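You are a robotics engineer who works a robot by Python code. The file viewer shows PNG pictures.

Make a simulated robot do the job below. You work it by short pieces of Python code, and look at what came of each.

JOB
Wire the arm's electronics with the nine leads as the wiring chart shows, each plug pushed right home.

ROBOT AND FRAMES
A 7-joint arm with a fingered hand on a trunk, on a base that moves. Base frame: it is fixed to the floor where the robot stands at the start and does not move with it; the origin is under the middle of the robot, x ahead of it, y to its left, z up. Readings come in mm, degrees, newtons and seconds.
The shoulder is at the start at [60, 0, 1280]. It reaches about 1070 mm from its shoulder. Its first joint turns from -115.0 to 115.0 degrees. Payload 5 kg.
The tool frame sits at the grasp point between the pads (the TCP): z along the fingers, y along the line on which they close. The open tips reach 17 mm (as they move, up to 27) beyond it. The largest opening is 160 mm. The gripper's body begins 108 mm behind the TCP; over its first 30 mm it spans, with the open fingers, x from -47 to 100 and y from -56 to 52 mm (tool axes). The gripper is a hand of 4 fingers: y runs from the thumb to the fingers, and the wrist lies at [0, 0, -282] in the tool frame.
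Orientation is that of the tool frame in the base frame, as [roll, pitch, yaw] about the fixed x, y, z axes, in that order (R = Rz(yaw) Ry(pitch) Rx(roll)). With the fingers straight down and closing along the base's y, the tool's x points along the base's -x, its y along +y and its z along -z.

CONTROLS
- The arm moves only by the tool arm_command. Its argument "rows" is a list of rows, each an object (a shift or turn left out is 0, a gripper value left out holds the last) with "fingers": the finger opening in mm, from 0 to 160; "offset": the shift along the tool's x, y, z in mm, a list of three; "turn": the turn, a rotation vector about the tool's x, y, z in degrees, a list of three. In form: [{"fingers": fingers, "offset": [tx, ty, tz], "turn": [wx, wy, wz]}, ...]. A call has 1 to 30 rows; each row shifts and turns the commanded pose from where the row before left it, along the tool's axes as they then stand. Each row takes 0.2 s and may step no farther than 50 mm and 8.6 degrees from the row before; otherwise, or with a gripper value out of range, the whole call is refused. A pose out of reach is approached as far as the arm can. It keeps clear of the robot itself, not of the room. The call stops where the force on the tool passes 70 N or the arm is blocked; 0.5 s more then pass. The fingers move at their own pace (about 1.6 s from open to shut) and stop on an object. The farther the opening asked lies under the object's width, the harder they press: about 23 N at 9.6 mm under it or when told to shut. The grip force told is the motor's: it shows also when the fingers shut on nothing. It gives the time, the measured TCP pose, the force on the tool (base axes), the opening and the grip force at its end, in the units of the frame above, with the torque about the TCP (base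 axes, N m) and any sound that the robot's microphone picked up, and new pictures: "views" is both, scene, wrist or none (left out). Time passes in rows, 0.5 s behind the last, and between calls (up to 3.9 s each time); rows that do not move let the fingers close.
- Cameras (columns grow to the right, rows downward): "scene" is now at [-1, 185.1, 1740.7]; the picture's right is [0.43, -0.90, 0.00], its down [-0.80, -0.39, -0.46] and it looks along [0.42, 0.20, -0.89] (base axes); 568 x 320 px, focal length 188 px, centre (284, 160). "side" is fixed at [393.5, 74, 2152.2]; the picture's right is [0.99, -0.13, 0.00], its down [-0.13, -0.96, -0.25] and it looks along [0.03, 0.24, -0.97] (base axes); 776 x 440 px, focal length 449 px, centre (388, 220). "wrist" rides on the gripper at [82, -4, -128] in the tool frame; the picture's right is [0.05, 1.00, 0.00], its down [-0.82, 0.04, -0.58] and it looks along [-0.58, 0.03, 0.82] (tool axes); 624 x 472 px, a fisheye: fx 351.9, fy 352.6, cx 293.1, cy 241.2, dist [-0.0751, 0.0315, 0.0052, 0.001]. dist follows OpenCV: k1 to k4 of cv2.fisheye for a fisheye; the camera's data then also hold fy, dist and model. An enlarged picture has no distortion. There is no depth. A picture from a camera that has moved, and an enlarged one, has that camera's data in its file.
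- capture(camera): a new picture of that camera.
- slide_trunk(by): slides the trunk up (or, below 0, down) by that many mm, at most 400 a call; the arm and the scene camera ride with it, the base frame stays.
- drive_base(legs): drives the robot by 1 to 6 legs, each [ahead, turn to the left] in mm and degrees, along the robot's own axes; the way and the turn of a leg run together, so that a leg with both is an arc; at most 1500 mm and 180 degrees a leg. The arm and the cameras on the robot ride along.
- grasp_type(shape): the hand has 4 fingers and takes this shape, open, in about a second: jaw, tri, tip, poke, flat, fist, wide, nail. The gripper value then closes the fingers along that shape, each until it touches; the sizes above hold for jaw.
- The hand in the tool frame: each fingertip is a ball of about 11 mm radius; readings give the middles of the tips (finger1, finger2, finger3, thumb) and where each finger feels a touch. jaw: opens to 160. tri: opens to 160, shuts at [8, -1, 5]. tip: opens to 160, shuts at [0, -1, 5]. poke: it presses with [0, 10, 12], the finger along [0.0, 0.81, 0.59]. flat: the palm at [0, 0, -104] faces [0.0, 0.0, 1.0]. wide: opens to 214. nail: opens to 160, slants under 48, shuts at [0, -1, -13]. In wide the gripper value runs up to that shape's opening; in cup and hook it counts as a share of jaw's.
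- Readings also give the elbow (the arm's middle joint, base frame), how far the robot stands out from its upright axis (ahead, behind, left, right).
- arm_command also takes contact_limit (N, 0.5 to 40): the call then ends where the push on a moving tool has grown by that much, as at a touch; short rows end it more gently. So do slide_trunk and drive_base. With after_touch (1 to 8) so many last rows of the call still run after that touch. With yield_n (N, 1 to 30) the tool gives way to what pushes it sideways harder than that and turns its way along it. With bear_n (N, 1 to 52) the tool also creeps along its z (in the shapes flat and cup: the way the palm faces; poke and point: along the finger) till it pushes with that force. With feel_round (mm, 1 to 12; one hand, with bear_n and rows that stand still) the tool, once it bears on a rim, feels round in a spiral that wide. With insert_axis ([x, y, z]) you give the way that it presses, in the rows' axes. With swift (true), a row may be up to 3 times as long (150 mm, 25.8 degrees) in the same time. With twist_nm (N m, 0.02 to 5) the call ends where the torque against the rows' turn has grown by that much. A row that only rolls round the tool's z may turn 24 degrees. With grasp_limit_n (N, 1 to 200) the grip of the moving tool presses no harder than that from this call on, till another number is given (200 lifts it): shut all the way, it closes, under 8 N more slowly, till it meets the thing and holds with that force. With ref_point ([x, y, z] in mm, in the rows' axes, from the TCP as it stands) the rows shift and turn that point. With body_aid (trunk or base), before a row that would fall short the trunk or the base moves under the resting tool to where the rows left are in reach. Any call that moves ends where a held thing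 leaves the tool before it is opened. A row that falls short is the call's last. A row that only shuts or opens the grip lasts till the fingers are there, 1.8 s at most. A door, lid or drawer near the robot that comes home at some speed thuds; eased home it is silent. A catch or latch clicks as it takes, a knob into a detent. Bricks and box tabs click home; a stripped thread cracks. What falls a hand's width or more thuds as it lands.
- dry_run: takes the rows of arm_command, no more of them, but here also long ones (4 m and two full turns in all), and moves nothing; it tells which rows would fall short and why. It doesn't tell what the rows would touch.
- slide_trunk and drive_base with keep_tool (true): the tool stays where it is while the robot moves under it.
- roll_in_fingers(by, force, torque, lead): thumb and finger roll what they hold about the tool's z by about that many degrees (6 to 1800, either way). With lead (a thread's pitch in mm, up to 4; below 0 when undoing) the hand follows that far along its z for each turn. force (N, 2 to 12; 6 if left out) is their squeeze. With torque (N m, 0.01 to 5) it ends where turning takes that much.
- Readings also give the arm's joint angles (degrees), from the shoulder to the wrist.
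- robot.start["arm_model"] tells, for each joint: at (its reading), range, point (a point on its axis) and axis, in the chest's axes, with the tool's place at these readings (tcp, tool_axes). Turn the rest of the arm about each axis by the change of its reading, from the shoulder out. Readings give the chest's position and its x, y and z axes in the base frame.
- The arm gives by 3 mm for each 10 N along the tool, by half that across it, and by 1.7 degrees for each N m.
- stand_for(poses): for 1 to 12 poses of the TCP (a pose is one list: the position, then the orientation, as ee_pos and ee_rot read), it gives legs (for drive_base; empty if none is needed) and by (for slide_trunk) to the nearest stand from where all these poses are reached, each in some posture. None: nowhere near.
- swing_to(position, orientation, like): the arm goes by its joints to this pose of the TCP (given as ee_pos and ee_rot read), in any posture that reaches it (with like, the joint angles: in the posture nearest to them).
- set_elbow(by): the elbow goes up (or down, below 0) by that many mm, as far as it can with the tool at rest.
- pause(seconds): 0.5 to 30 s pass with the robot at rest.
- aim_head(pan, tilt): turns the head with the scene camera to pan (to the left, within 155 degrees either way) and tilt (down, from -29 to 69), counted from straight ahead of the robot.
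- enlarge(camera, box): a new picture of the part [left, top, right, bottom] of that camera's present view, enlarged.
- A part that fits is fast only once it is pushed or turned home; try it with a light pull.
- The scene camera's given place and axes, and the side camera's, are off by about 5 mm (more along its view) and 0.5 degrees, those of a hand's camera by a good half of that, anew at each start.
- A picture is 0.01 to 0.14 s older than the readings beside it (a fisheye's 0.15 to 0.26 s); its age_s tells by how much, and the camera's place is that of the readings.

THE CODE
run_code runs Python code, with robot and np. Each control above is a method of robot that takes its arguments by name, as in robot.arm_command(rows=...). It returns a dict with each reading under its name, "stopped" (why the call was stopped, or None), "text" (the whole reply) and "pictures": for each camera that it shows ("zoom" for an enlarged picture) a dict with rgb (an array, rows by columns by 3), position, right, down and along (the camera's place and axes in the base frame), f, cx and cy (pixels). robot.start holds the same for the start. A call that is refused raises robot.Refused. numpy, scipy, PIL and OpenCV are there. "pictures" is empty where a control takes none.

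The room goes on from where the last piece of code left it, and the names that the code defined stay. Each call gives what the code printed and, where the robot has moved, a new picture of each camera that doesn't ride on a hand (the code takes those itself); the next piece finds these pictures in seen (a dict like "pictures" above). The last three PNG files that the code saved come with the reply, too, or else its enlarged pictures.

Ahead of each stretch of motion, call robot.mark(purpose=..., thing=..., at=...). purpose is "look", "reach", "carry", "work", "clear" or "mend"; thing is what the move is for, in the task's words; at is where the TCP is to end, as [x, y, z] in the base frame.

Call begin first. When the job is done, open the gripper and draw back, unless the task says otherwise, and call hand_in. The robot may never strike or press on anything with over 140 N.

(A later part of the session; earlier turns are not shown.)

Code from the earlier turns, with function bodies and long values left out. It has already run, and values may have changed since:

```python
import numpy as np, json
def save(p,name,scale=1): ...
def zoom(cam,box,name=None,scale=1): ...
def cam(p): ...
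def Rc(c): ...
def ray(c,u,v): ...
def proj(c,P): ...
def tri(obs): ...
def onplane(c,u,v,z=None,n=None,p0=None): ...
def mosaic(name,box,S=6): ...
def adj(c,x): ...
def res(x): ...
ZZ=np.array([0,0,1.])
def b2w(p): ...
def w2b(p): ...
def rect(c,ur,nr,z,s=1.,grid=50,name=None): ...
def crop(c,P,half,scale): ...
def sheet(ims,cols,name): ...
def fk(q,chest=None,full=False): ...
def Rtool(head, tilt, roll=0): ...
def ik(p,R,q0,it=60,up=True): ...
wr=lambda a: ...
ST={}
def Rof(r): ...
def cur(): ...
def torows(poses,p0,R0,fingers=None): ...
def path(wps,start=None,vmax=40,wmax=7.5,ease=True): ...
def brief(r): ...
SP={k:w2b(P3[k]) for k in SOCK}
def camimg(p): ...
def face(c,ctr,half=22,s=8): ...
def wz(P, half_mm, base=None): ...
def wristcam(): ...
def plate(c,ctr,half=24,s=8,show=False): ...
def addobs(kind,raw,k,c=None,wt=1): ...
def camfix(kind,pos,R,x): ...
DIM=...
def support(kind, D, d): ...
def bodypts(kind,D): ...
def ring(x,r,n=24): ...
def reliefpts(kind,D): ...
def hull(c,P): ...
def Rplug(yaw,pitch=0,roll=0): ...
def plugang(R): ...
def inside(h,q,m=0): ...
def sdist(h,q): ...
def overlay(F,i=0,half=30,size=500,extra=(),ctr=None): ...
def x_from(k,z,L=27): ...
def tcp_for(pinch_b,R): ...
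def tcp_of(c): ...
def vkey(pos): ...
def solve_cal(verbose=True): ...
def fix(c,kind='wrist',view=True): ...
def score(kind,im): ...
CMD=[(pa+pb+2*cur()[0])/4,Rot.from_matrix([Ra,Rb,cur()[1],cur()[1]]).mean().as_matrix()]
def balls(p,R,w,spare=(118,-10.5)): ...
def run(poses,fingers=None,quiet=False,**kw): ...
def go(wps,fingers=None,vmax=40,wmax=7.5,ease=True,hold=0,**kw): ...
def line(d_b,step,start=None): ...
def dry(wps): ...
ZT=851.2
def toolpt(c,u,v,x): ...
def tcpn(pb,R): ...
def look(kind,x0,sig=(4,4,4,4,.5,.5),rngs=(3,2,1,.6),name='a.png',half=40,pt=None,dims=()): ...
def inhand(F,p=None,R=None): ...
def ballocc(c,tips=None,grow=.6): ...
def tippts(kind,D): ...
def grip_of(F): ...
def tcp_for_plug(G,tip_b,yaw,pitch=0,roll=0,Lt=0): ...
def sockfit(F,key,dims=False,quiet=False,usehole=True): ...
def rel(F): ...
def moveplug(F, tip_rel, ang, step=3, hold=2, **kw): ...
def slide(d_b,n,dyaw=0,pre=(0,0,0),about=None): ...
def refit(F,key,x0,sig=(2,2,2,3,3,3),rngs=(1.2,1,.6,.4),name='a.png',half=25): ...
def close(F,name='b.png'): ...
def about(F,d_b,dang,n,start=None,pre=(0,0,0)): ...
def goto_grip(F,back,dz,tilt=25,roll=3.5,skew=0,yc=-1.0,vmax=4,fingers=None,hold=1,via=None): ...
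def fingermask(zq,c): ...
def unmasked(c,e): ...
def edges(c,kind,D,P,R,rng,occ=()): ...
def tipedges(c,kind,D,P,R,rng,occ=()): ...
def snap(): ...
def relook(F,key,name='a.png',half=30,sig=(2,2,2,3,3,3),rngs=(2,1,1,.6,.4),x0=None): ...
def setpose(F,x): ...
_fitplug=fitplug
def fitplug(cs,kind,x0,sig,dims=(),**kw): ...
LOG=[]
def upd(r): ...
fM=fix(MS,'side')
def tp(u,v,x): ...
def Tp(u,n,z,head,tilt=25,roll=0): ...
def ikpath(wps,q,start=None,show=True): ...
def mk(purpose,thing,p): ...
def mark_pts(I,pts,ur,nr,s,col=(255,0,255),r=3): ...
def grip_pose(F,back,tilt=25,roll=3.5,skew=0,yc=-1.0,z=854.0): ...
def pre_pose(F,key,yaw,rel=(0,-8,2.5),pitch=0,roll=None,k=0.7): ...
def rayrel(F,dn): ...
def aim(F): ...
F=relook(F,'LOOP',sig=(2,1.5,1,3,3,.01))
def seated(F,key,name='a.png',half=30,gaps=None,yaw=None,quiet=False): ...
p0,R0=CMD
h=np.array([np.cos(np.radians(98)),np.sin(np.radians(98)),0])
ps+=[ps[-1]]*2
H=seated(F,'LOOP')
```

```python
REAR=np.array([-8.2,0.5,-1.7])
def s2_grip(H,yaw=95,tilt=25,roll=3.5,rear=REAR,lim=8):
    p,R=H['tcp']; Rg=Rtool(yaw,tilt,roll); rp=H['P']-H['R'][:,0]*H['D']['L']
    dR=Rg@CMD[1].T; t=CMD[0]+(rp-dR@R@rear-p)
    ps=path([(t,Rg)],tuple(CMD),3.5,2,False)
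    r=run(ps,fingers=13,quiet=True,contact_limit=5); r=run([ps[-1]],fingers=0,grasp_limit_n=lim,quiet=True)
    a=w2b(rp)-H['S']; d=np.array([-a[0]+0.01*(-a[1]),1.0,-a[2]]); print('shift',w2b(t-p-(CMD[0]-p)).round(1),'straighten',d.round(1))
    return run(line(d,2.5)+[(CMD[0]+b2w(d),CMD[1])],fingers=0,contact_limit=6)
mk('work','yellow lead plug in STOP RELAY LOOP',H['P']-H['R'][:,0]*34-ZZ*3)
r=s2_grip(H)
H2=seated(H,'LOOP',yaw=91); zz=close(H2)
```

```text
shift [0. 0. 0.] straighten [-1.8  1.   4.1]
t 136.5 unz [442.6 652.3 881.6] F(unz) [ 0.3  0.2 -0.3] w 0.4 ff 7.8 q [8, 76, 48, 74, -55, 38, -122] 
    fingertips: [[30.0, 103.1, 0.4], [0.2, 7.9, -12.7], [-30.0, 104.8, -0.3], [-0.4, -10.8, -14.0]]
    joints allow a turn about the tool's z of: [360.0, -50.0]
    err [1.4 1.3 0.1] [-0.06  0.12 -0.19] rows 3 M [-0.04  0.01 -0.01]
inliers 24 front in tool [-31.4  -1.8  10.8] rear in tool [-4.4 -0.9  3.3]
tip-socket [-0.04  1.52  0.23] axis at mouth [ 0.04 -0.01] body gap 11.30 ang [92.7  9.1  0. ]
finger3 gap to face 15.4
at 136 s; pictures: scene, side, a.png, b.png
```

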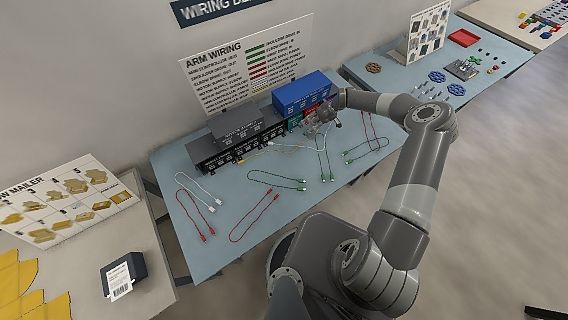

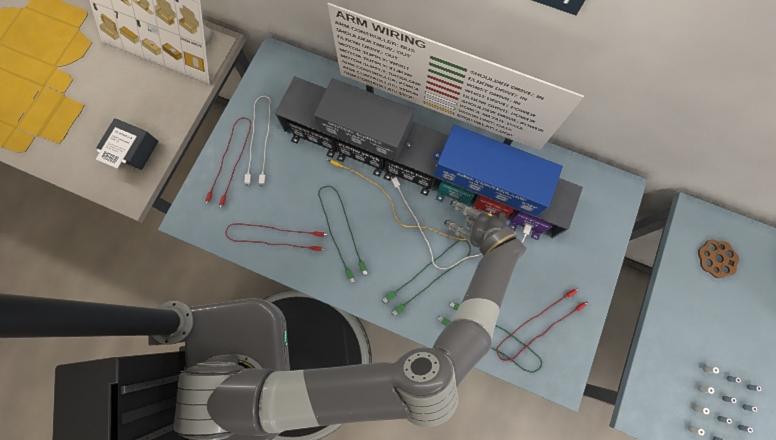

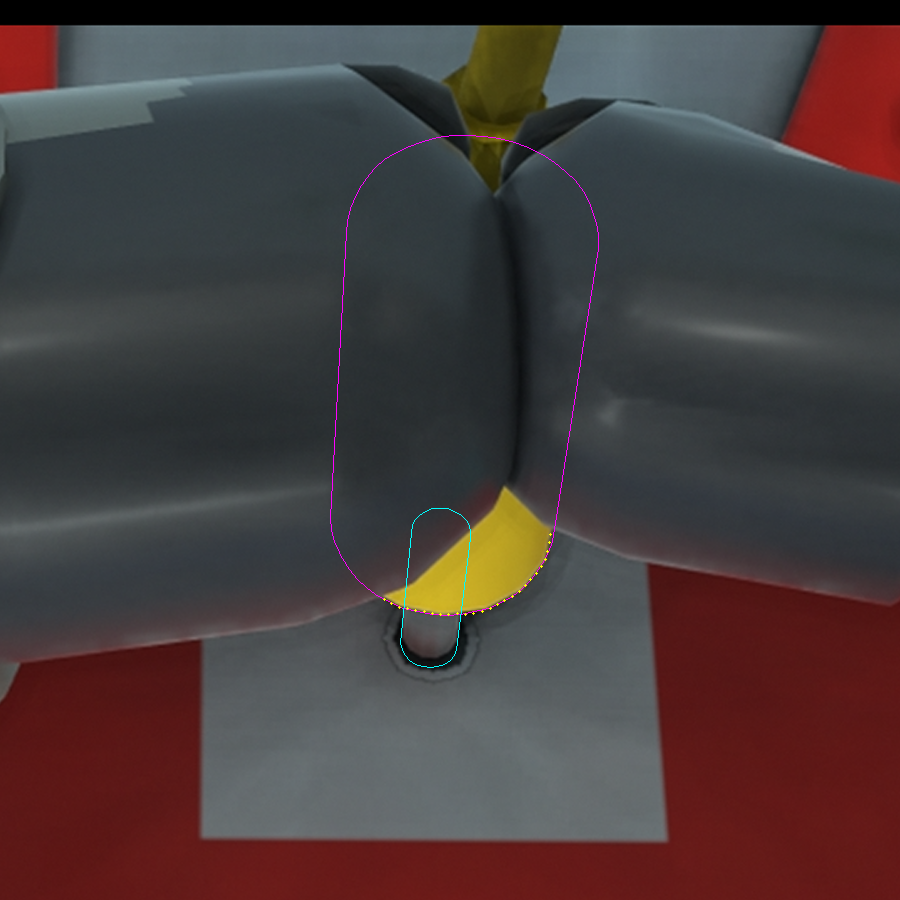

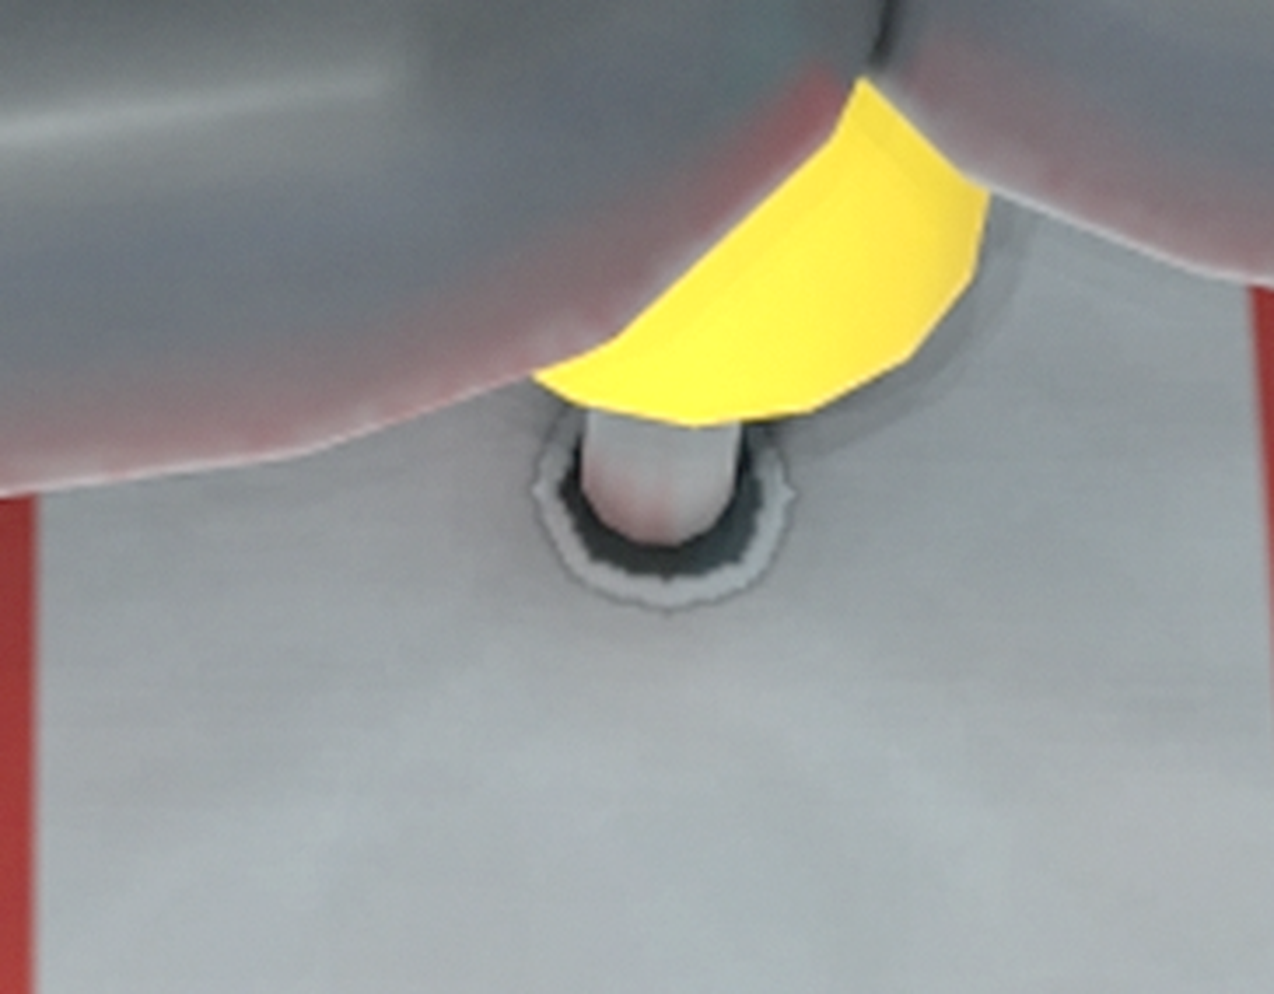

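```python
for l in LOG[-4:]: print(w2b(l['ee_pos']).round(1),l['gripper_width'],l['finger_force'],l.get('touch'),l['stopped'])
p0,R0=CMD
mk('mend','yellow lead plug in STOP RELAY LOOP',p0+b2w([1,-1.5,-11]))
ps=[(p0,R0),(p0,R0)]+path([(p0+b2w([1,-1.5,-11]),Rtool(95,25,5))],tuple(CMD),4,3,False); ps+=[ps[-1]]*2
r=run(ps,fingers=15)
H=seated(H,'LOOP',yaw=92.5); zz=close(H)
```

```text
[447.  652.7 881.7] 14.4 0.0 None None
[442.4 650.2 877.9] 14.3 0.1 None None
[442.1 650.1 878. ] 0.4 7.2 None None
[442.6 652.3 881.6] 0.4 7.8 None None
t 138.6 unz [443.8 649.5 871.7] F(unz) [0.3 0.2 0.3] w 14.9 ff 0.0 q [8, 79, 48, 72, -54, 40, -125] 
    mean force: [0.09, 0.01, -0.02]
    fingertips: [[30.8, 124.0, -14.8], [0.0, 18.2, -11.1], [-30.1, 123.3, -15.2], [-0.8, -19.8, -14.1]]
    joints allow a turn about the tool's z of: [360.0, -50.0]
    err [1.6 0.  1.2] [-0.21  0.25  0.07] rows 7 M [-0.02 -0.04 -0.02]
inliers 108 front in tool [-36.5   0.8   1.5] rear in tool [-9.5  1.6 -6.1]
tip-socket [-0.01  1.73  0.01] axis at mouth [ 0.07 -0.26] body gap 11.11 ang [92.6  8.8  0. ]
finger3 gap to face 23.8
at 139 s; pictures: scene, side, a.png, b.png
```

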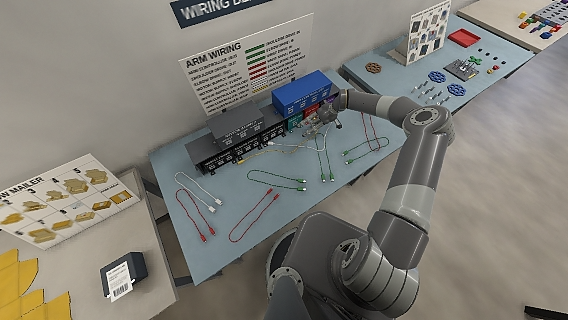

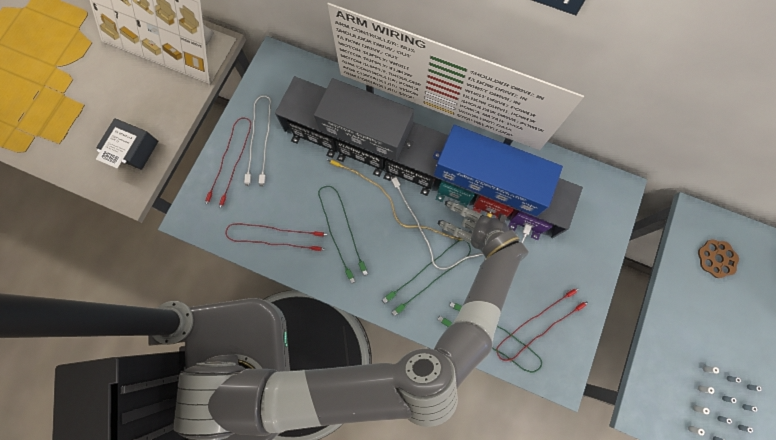

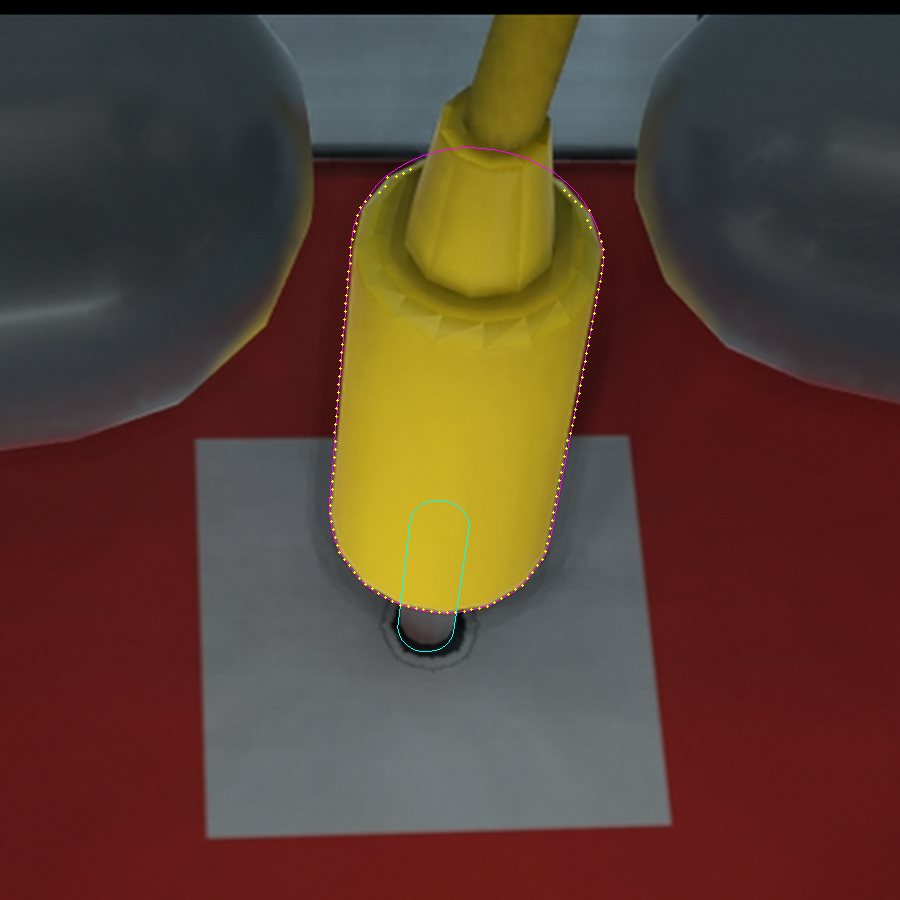

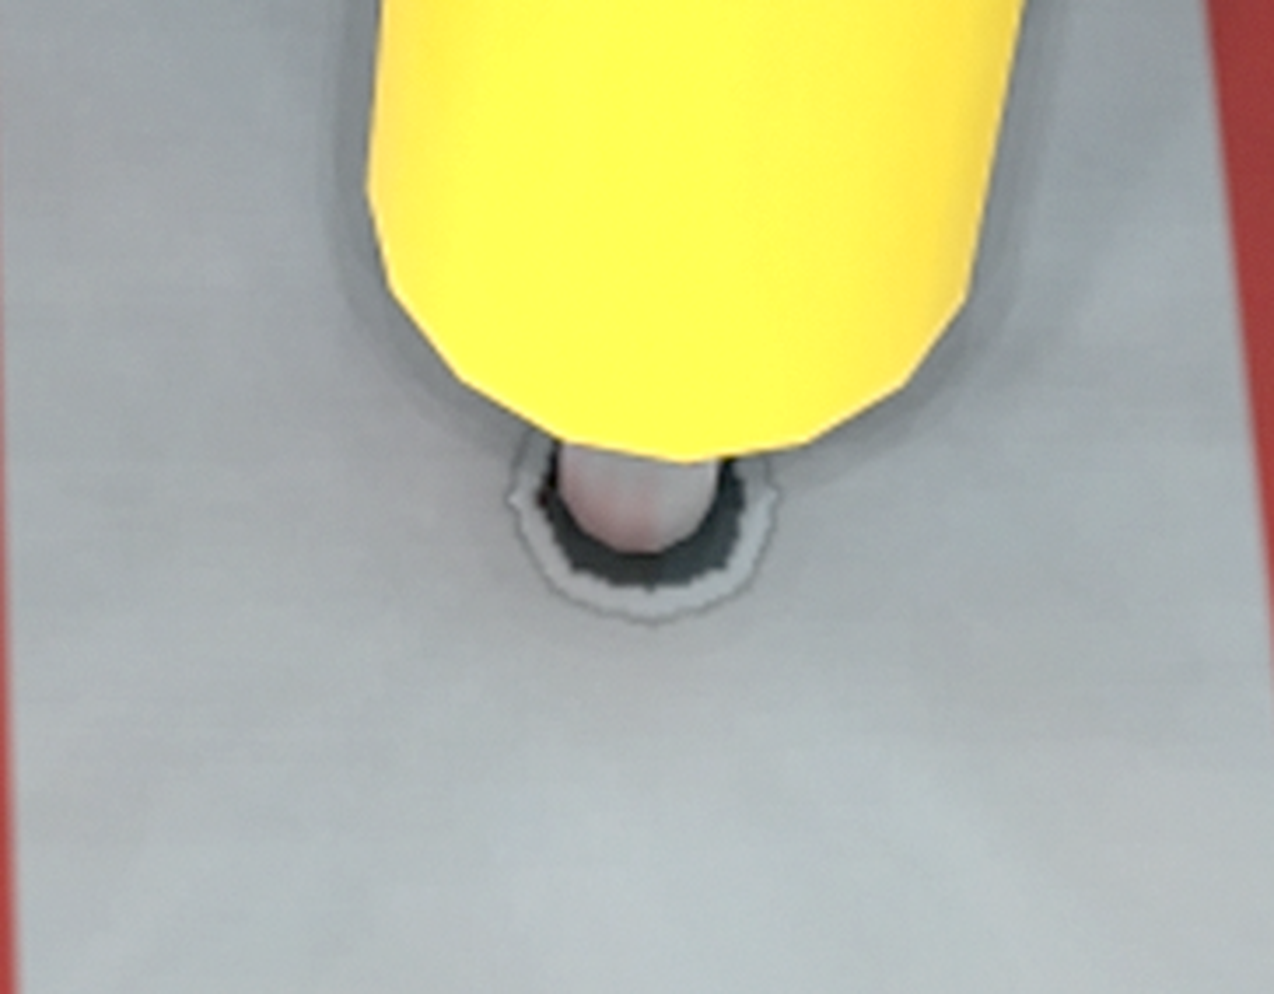

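```python
def s2_grip(H,yaw=96.5,tilt=25,roll=5,behind=8.8,above=1.0,lim=5,opening=14,go_on=True):
    p,R=H['tcp']; Rg=Rtool(yaw,tilt,roll); rp=H['P']-H['R'][:,0]*H['D']['L']; b=rp-H['R'][:,0]*behind
    dR=Rg@CMD[1].T; sh=b+ZZ*above-dR@R@np.array([0,0.7,-12.8])-p; print('shift',w2b(sh).round(1))
    ps=path([(CMD[0]+sh,Rg)],tuple(CMD),3.5,2,False)
    r=run(ps,fingers=opening,quiet=True,contact_limit=5); r=run([tuple(CMD)],fingers=0,grasp_limit_n=lim,quiet=True); print('grip',r['gripper_width'],r['finger_force'],r['fingertips'],r.get('touch'))
    a=w2b(b)-H['S']; d=np.array([-a[0]+0.01*(-a[1]),0.8,-a[2]]); print('straighten',d.round(1))
    if go_on: return run(line(d,2.5)+[(CMD[0]+b2w(d),CMD[1])],fingers=0,contact_limit=6)
mk('work','yellow lead plug in STOP RELAY LOOP',CMD[0]+b2w([-3,3,5]))
r=s2_grip(H)
H2=seated(H,'LOOP',yaw=91); zz=close(H2)
```

```text
shift [-1.9  2.6 -2.3]
grip 0.0 5.3 [[29.4, 120.3, -10.6], [0.4, 9.2, -11.3], [-29.1, 120.4, -10.6], [0.2, -14.8, -14.0]] [None, [-1.8, 0.3, -9.9], None, [-1.0, -4.6, -10.3]]
straighten [-1.8  0.8  7.6]
t 142.0 unz [438.9 652.8 875.8] F(unz) [-0.2 -1.4 -0.4] w 0.0 ff 2.8 q [8, 78, 49, 72, -54, 41, -127] 
    fingertips: [[30.5, 104.8, -1.3], [0.5, 10.3, -11.3], [-29.8, 104.9, -1.3], [0.2, -14.8, -14.0]]
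    touch: [-, [-1.9, 1.5, -10.0], -, [-2.6, -5.0, -7.9]]
    joints allow a turn about the tool's z of: [360.0, -50.0]
    err [ 0.4 -0.1 -0. ] [-0.12  0.25 -0.23] rows 5 M [-0.03 -0.02 -0.02]
inliers 71 front in tool [-35.2  -4.    3.8] rear in tool [-9.1 -1.7 -6.1]
tip-socket [-0.01  3.9   0.14] axis at mouth [ 0.08 -0.09] body gap 9.07 ang [91.3  3.4  0. ]
finger3 gap to face 17.1
at 142 s; pictures: scene, side, a.png, b.png
```

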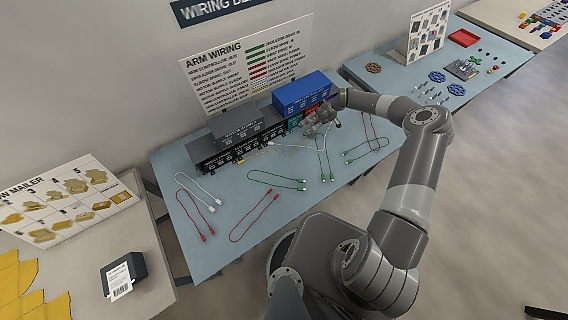

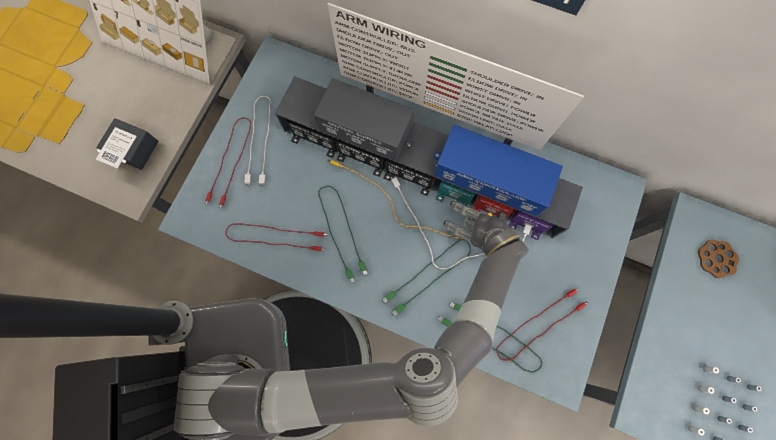

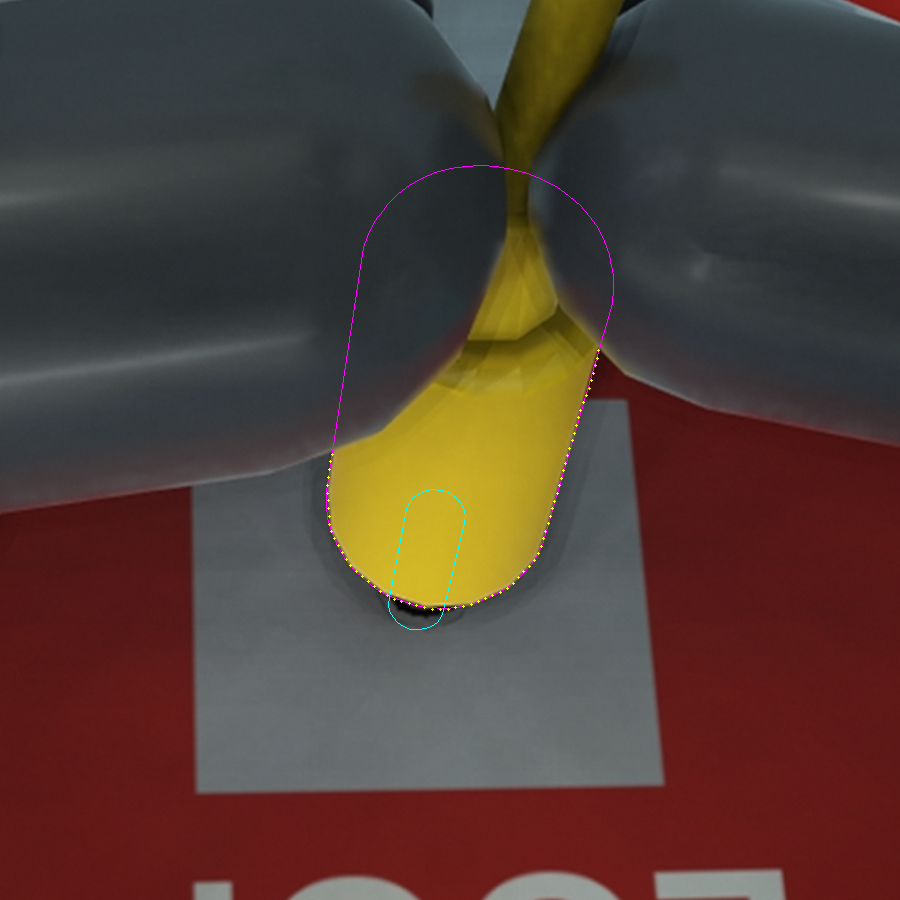

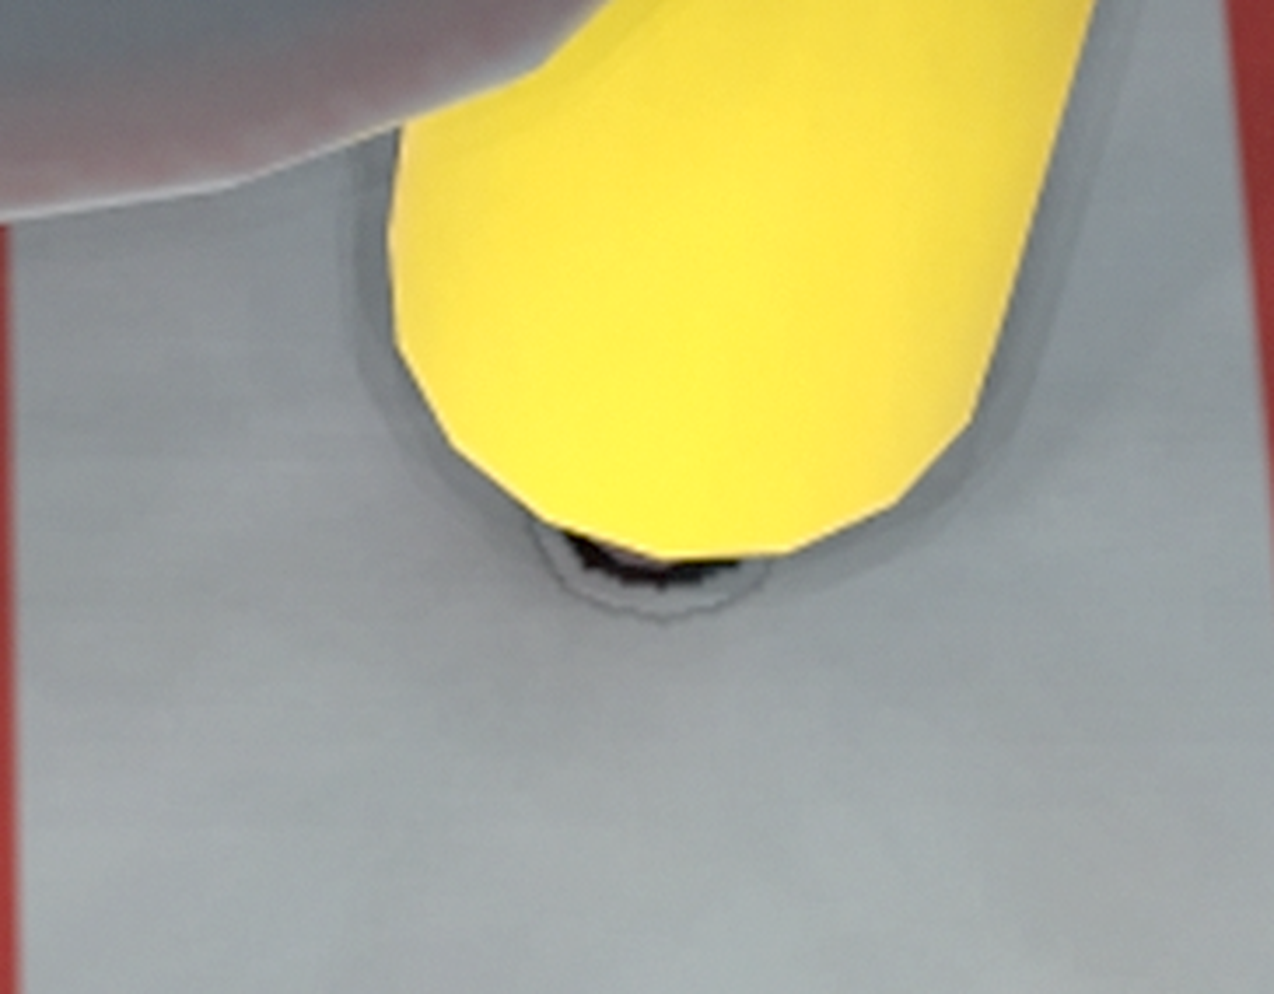

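```python
def comp(p,Fn):
    s=w2b(p)-w2b(np.array([60,0,0.])); t=np.array([s[1],-s[0]])/np.hypot(s[0],s[1])
    return np.array([0.29*t[0]*t[1],0.27+0.29*t[1]**2,0.05])*Fn
def push(H,F_=16,pre=(0,0,0),slack=1.5,lim=None,step=2.0):
    gap=H['S'][1]-w2b(H['P'])[1]; c=comp(CMD[0],F_); print('gap %.1f'%gap,'comp',c.round(1))
    ps=line(np.array(pre)+[0,slack,0]+c*.45,step); ps+=line([0,gap,0]+c*.55,step,start=ps[-1]); ps+=[ps[-1]]
    return run(ps,fingers=0,contact_limit=lim or F_+3)
mk('work','yellow lead plug in STOP RELAY LOOP',CMD[0]+b2w([-1,10.5,2]))
r=push(H2,pre=(-.5,0,1.8))
H=seated(H2,'LOOP',yaw=91); zz=close(H)
```

```text
gap 9.1 comp [-2.1  5.6  0.8]
t 144.4 unz [437.4 664.  875.5] F(unz) [  1.4 -13.5  -2.2] w 0.1 ff 5.1 q [6, 79, 49, 69, -54, 42, -127] 
    fingertips: [[29.7, 99.6, 2.4], [0.2, 9.1, -10.7], [-30.1, 99.9, 1.7], [0.2, -14.8, -14.0]]
    touch: [-, [-1.2, 0.4, -9.6], -, [-6.4, -5.7, -4.6]]
    joints allow a turn about the tool's z of: [360.0, -50.0]
    heard: snap
    err [ 1.4 -5.1 -2.9] [-0.53  0.41 -0.35] rows 11 M [ 0.06 -0.   -0.08]
inliers 72 front in tool [-33.4  -5.7   2.6] rear in tool [-8.4 -2.7 -9.7]
tip-socket [-0.28 12.6  -0.38] axis at mouth [-0.25  0.13] body gap 0.39 ang [90.1 -2.3  0. ]
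finger3 gap to face 3.9
at 144 s; pictures: scene, side, a.png, b.png
```

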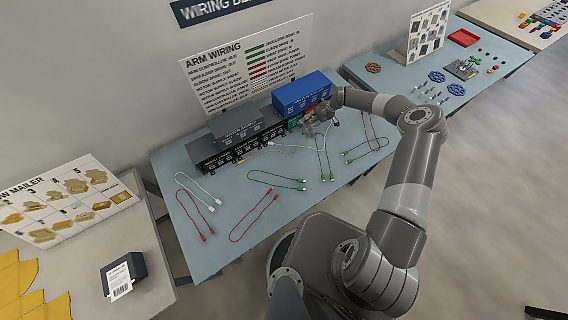

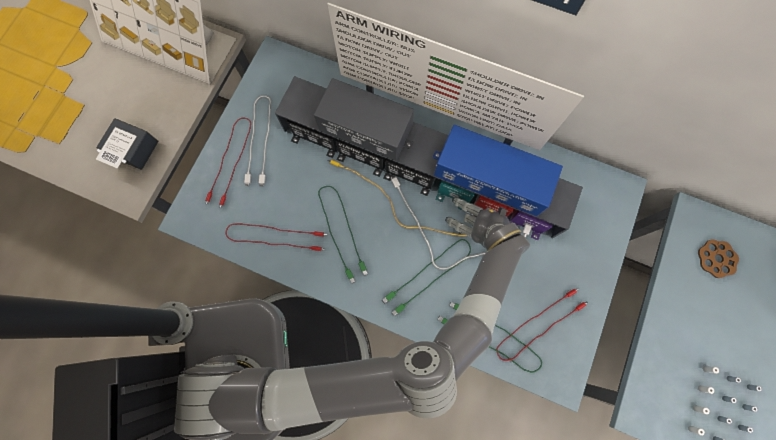

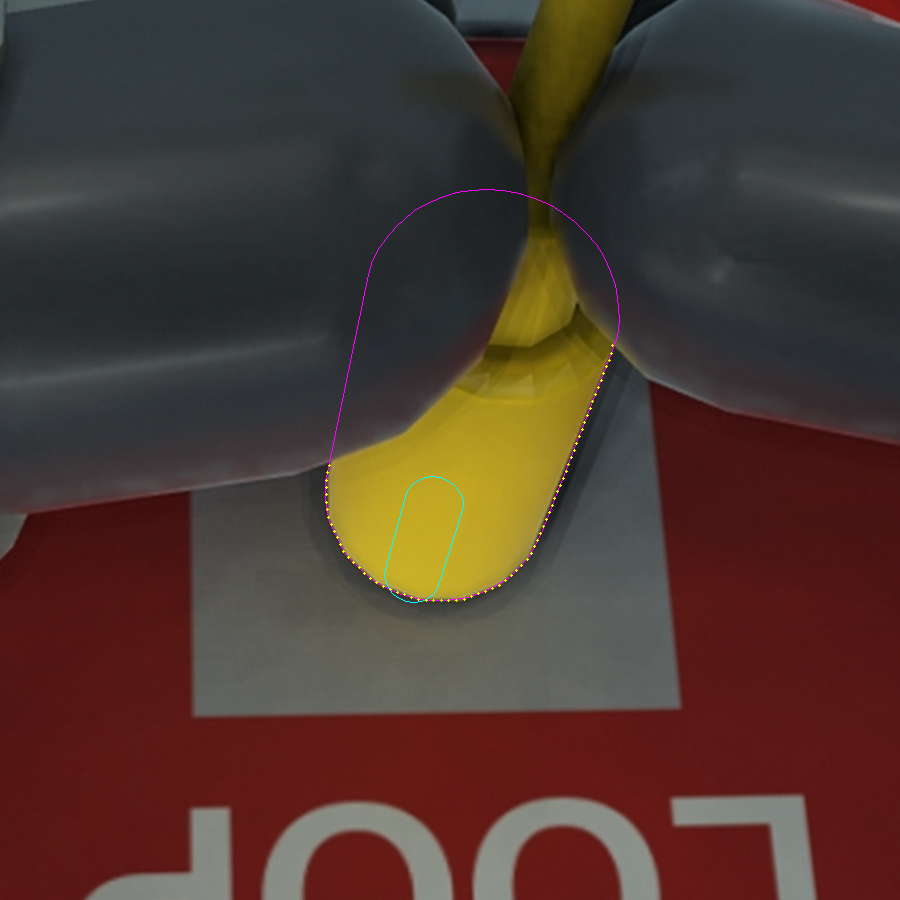

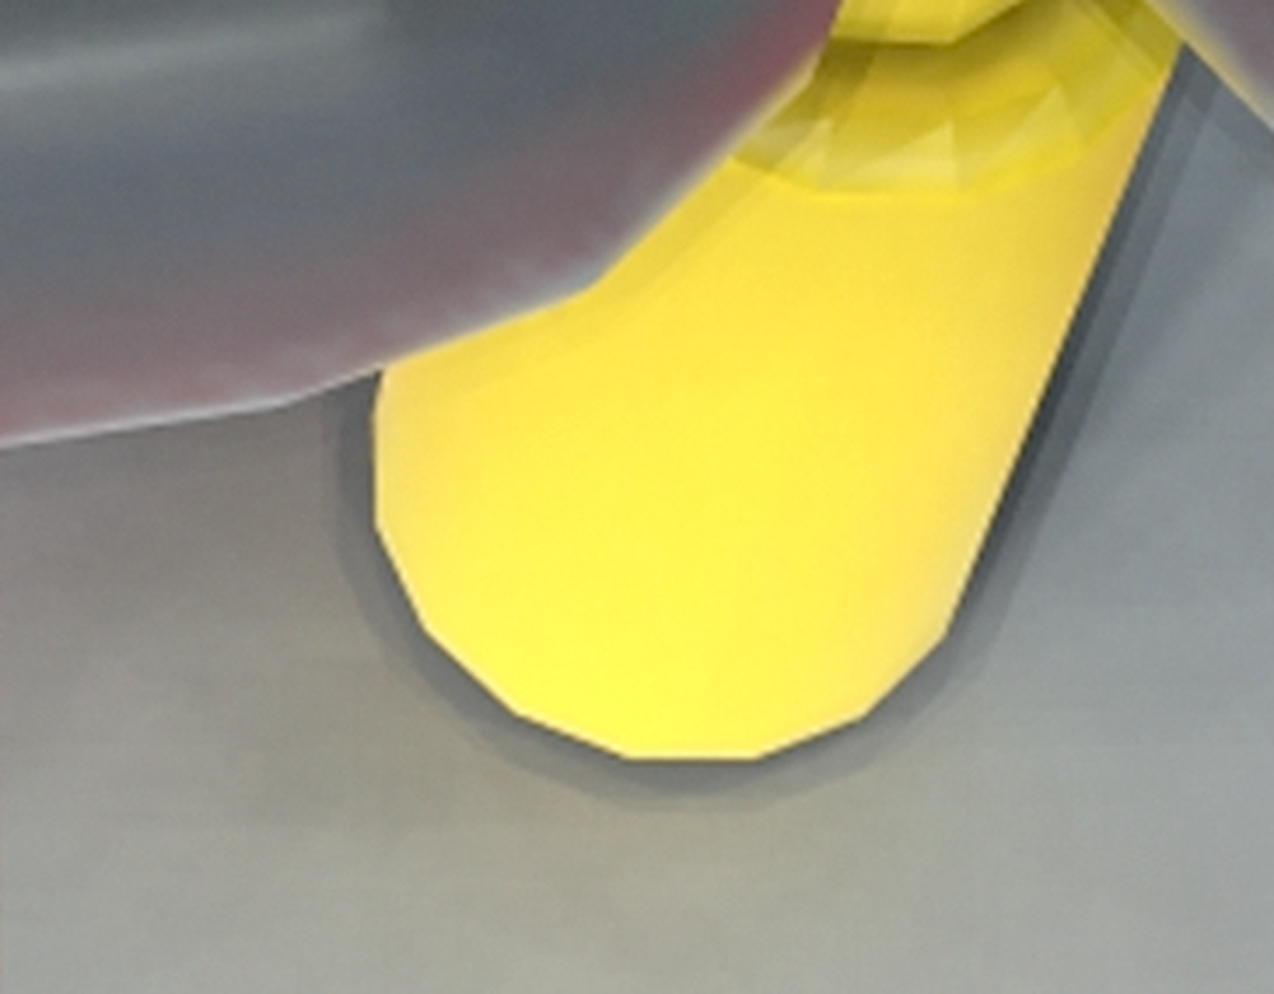

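```python
def pull(H,key,d=4.5):
    p,R=cur(); mk('work','light pull on the plug in '+key,p+b2w([0,-1,0]))
    e=w2b(p-CMD[0]); ps=line(e*[.7,1,.5]+[0.3,-d,0],4); ps+=[ps[-1]]*2
    r=run(ps,fingers=0); return seated(H,key,yaw=90.5,gaps=(0.3,2.5))
H=pull(H,'LOOP')
def survey(box=[150,70,640,410],split=True):
    global fM
    fM=fix(mosaic('side',box,S=4),'side')
    rect(fM,(-450,300),(260,800),857,1.8,50,'b.png'); rect(fM,(100,850),(260,800),857,1.8,50,'c.png')
survey()
```

```text
t 145.7 unz [436.7 662.5 877. ] F(unz) [ 1.   4.1 -0.5] w 0.0 ff 4.8 q [7, 79, 49, 71, -54, 41, -127] 
    mean force: [2.86, 2.55, -0.27]
    fingertips: [[29.7, 99.6, 2.4], [0.2, 9.1, -10.7], [-30.1, 99.9, 1.7], [0.2, -14.8, -14.0]]
    touch: [-, [-2.7, 0.4, -9.0], -, [-3.5, -5.7, -8.3]]
    joints allow a turn about the tool's z of: [360.0, -50.0]
    err [-0.5  3.1  0. ] [-0.12  0.25 -0.23] rows 5 M [0.   0.04 0.01]
inliers 71 front in tool [-34.9  -6.4   4.7] rear in tool [-9.6 -3.  -6.9]
tip-socket [-0.04 13.04 -0.04] axis at mouth [-0.19  0.07] body gap -0.05 ang [89.3 -0.5  0. ]
finger3 gap to face 6.3
at 146 s; pictures: scene, side, a.png, b.png, c.png
```

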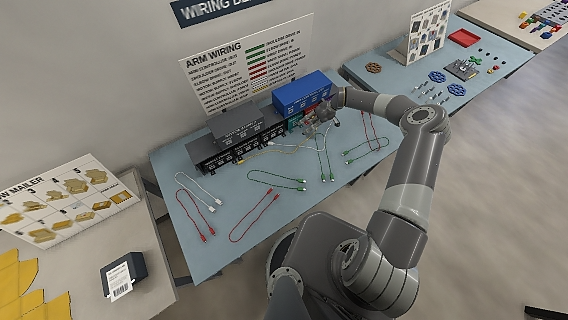

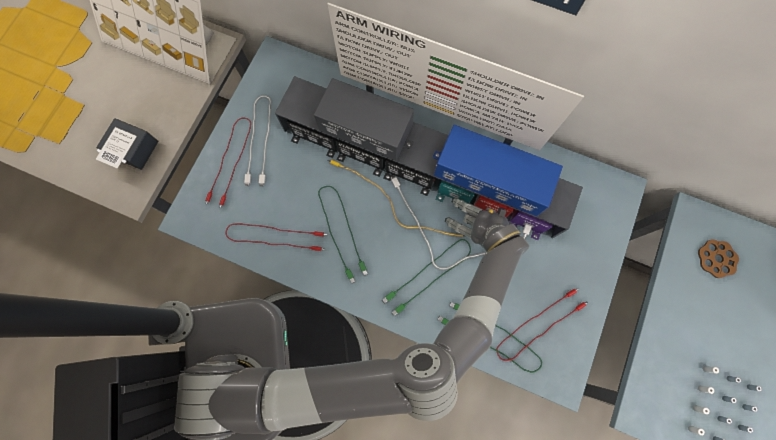

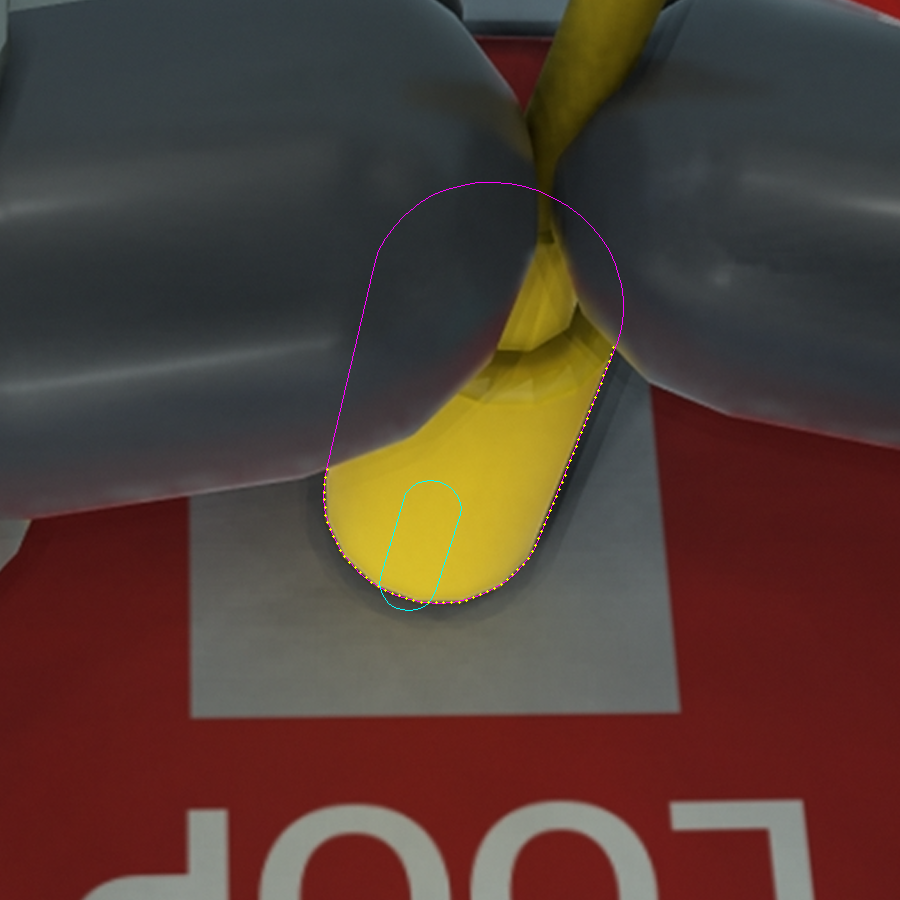

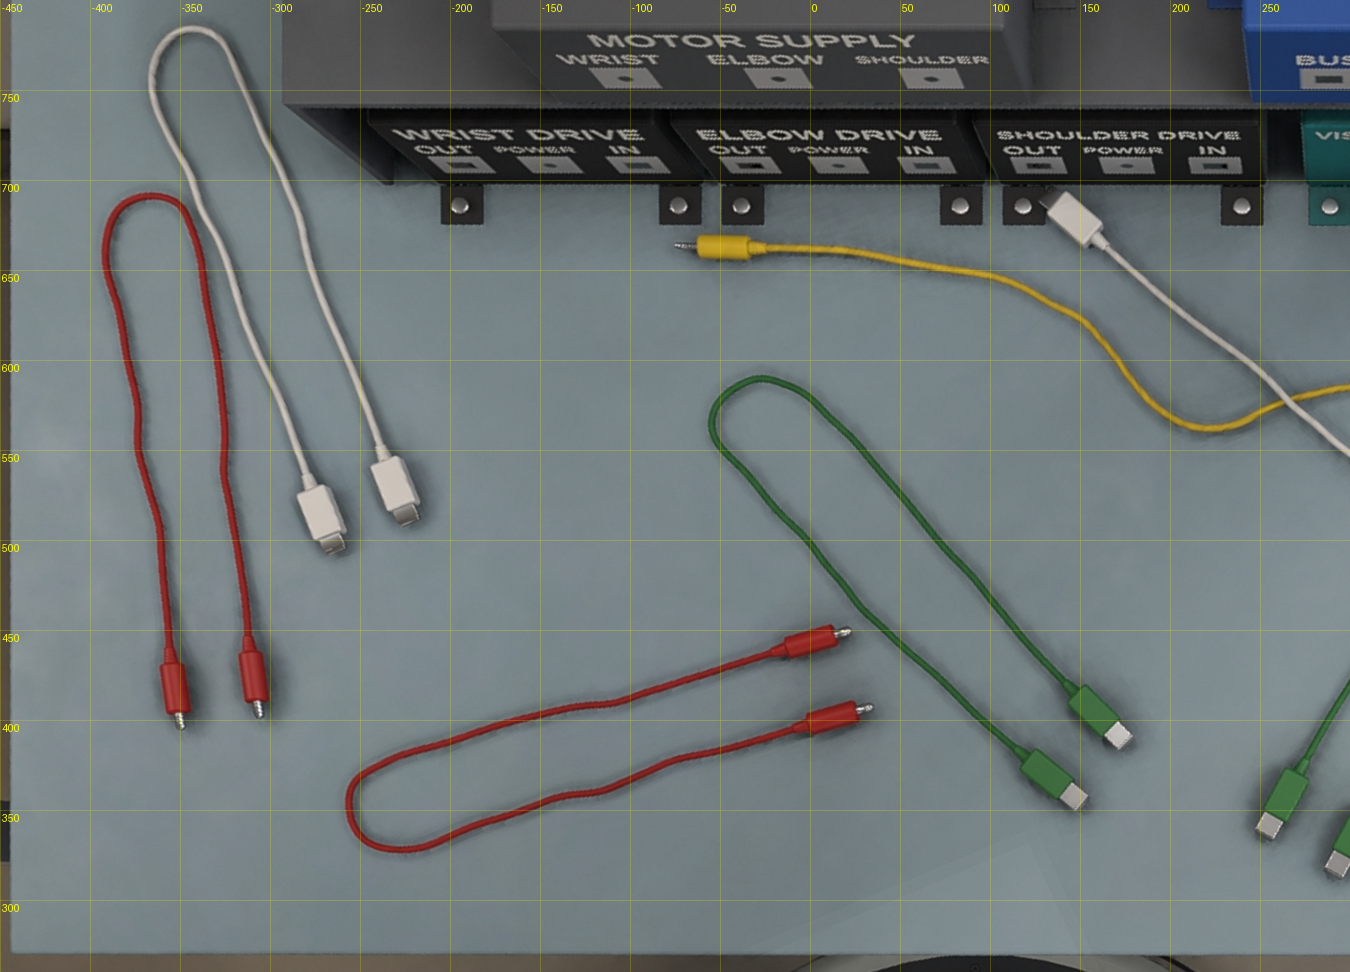

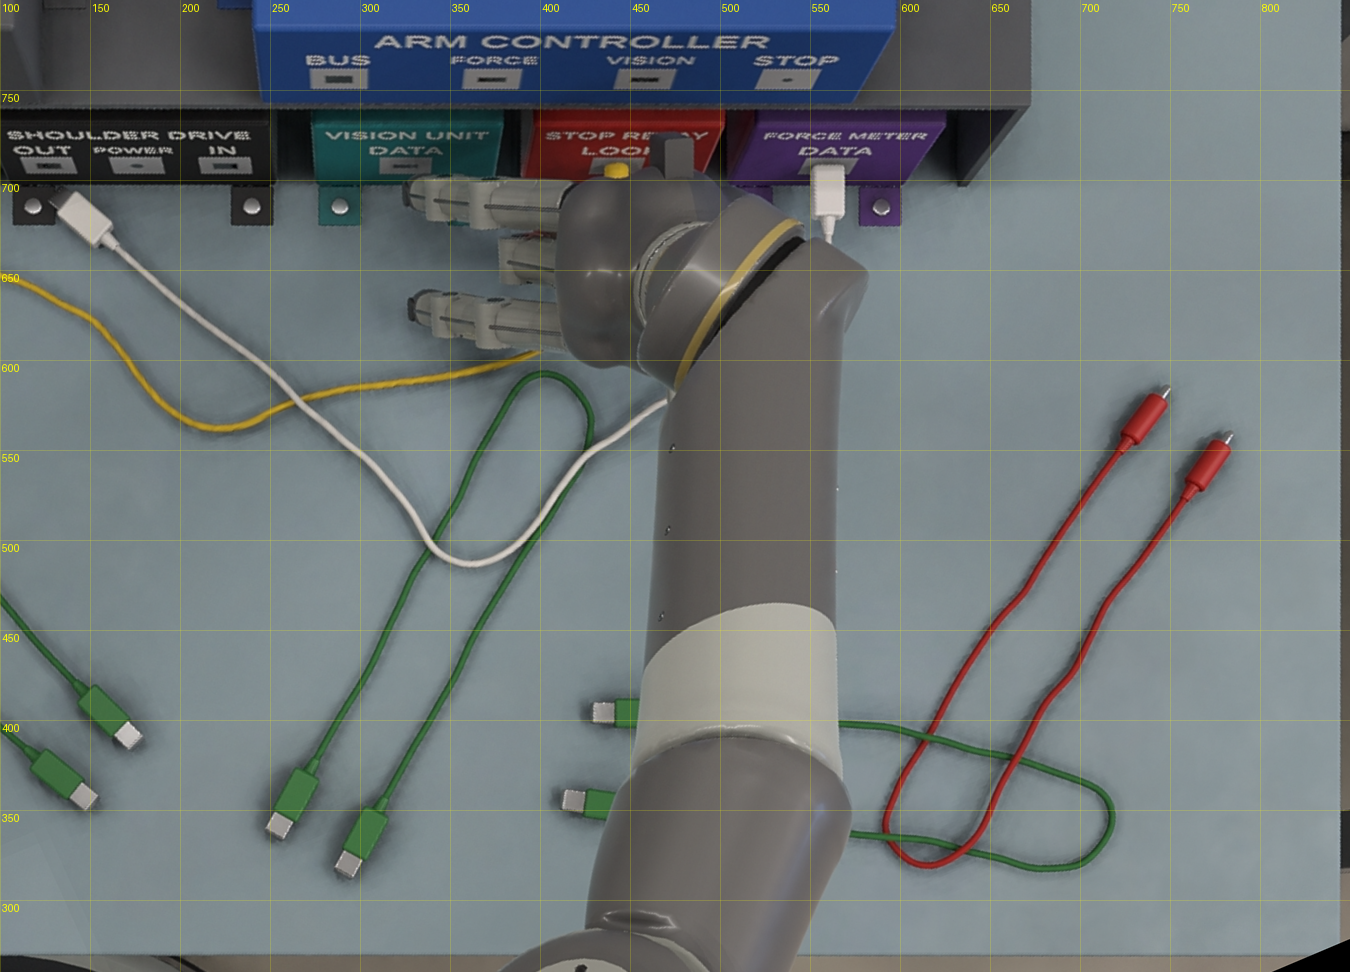

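```python
def release(key,opening=24):
    p,R=CMD; mk('clear','plug in '+key,p+b2w([-2,-12,20]))
    return run([(p,R),(p+b2w([0,-2,5]),R),(p+b2w([-2,-12,20]),R)],fingers=opening,quiet=True,grasp_limit_n=200)
def hover(un,head,back,h=20,tilt=25,roll=3.5):
    # un: middle of the plug's body
    R=Rtool(head,tilt,roll); a=np.array([np.cos(np.radians(head)),np.sin(np.radians(head)),0])
    return b2w(np.r_[un,854+h]+a*(14-back-2)),R
def front(un,head,kind): return [un[0]+14*np.cos(np.radians(head)),un[1]+14*np.sin(np.radians(head)),ZT+DIM[kind]['H']/2-.3,head,0,0]
print(ZT)
release('STOP RELAY LOOP',28)
hv=hover((-271,515),-66,25)
w=[Tp(360,600,935,85,25,3.5),Tp(60,530,950,15,25,3.5),Tp(-220,515,925,-55,25,3.5),(hv[0]+ZZ*14,hv[1]),hv]
dry(w)
mk('reach','white lead plug (vision)',hv[0])
r=go(w,fingers=28,vmax=45,wmax=8,hold=2)
F=look('W',front((-271,515),-66,'W'),sig=(4,4,.4,4,.5,.5),pt=cur()[1].T@(b2w([-271,515,856])-cur()[0])); save(ST['cam'],'b.png',1.6)
```

```text
851.2
every row is in reach

t 154.0 unz [-276.   527.4  874.1] F(unz) [-0.1 -0.6 -0.7] w 27.3 ff 0.1 q [-70, 86, 55, 54, -88, 107, 88] 
    mean force: [-0.54, -0.47, -0.66]
    fingertips: [[29.2, 124.3, -15.0], [0.6, 25.1, -11.6], [-30.2, 122.9, -13.6], [0.8, -27.2, -13.6]]
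    joints allow a turn about the tool's z of: [80.0, -260.0]
    err [0.3 0.5 0.1] [-0.19  0.08 -0.22] rows 25 M [-0.    0.02  0.01]
W fit [-268.13  502.57  856.5   -68.78   -0.22   -0.08] sd [0.13 0.27 0.19 0.13 0.22 0.35] n 172 med 0.35
tcp cam [-277.4  528.   874.6] front in tool [-16.9  -2.9  27.8] axis in tool [-0.904 -0.047  0.425]
at 154 s; pictures: scene, side, a.png, b.png
```

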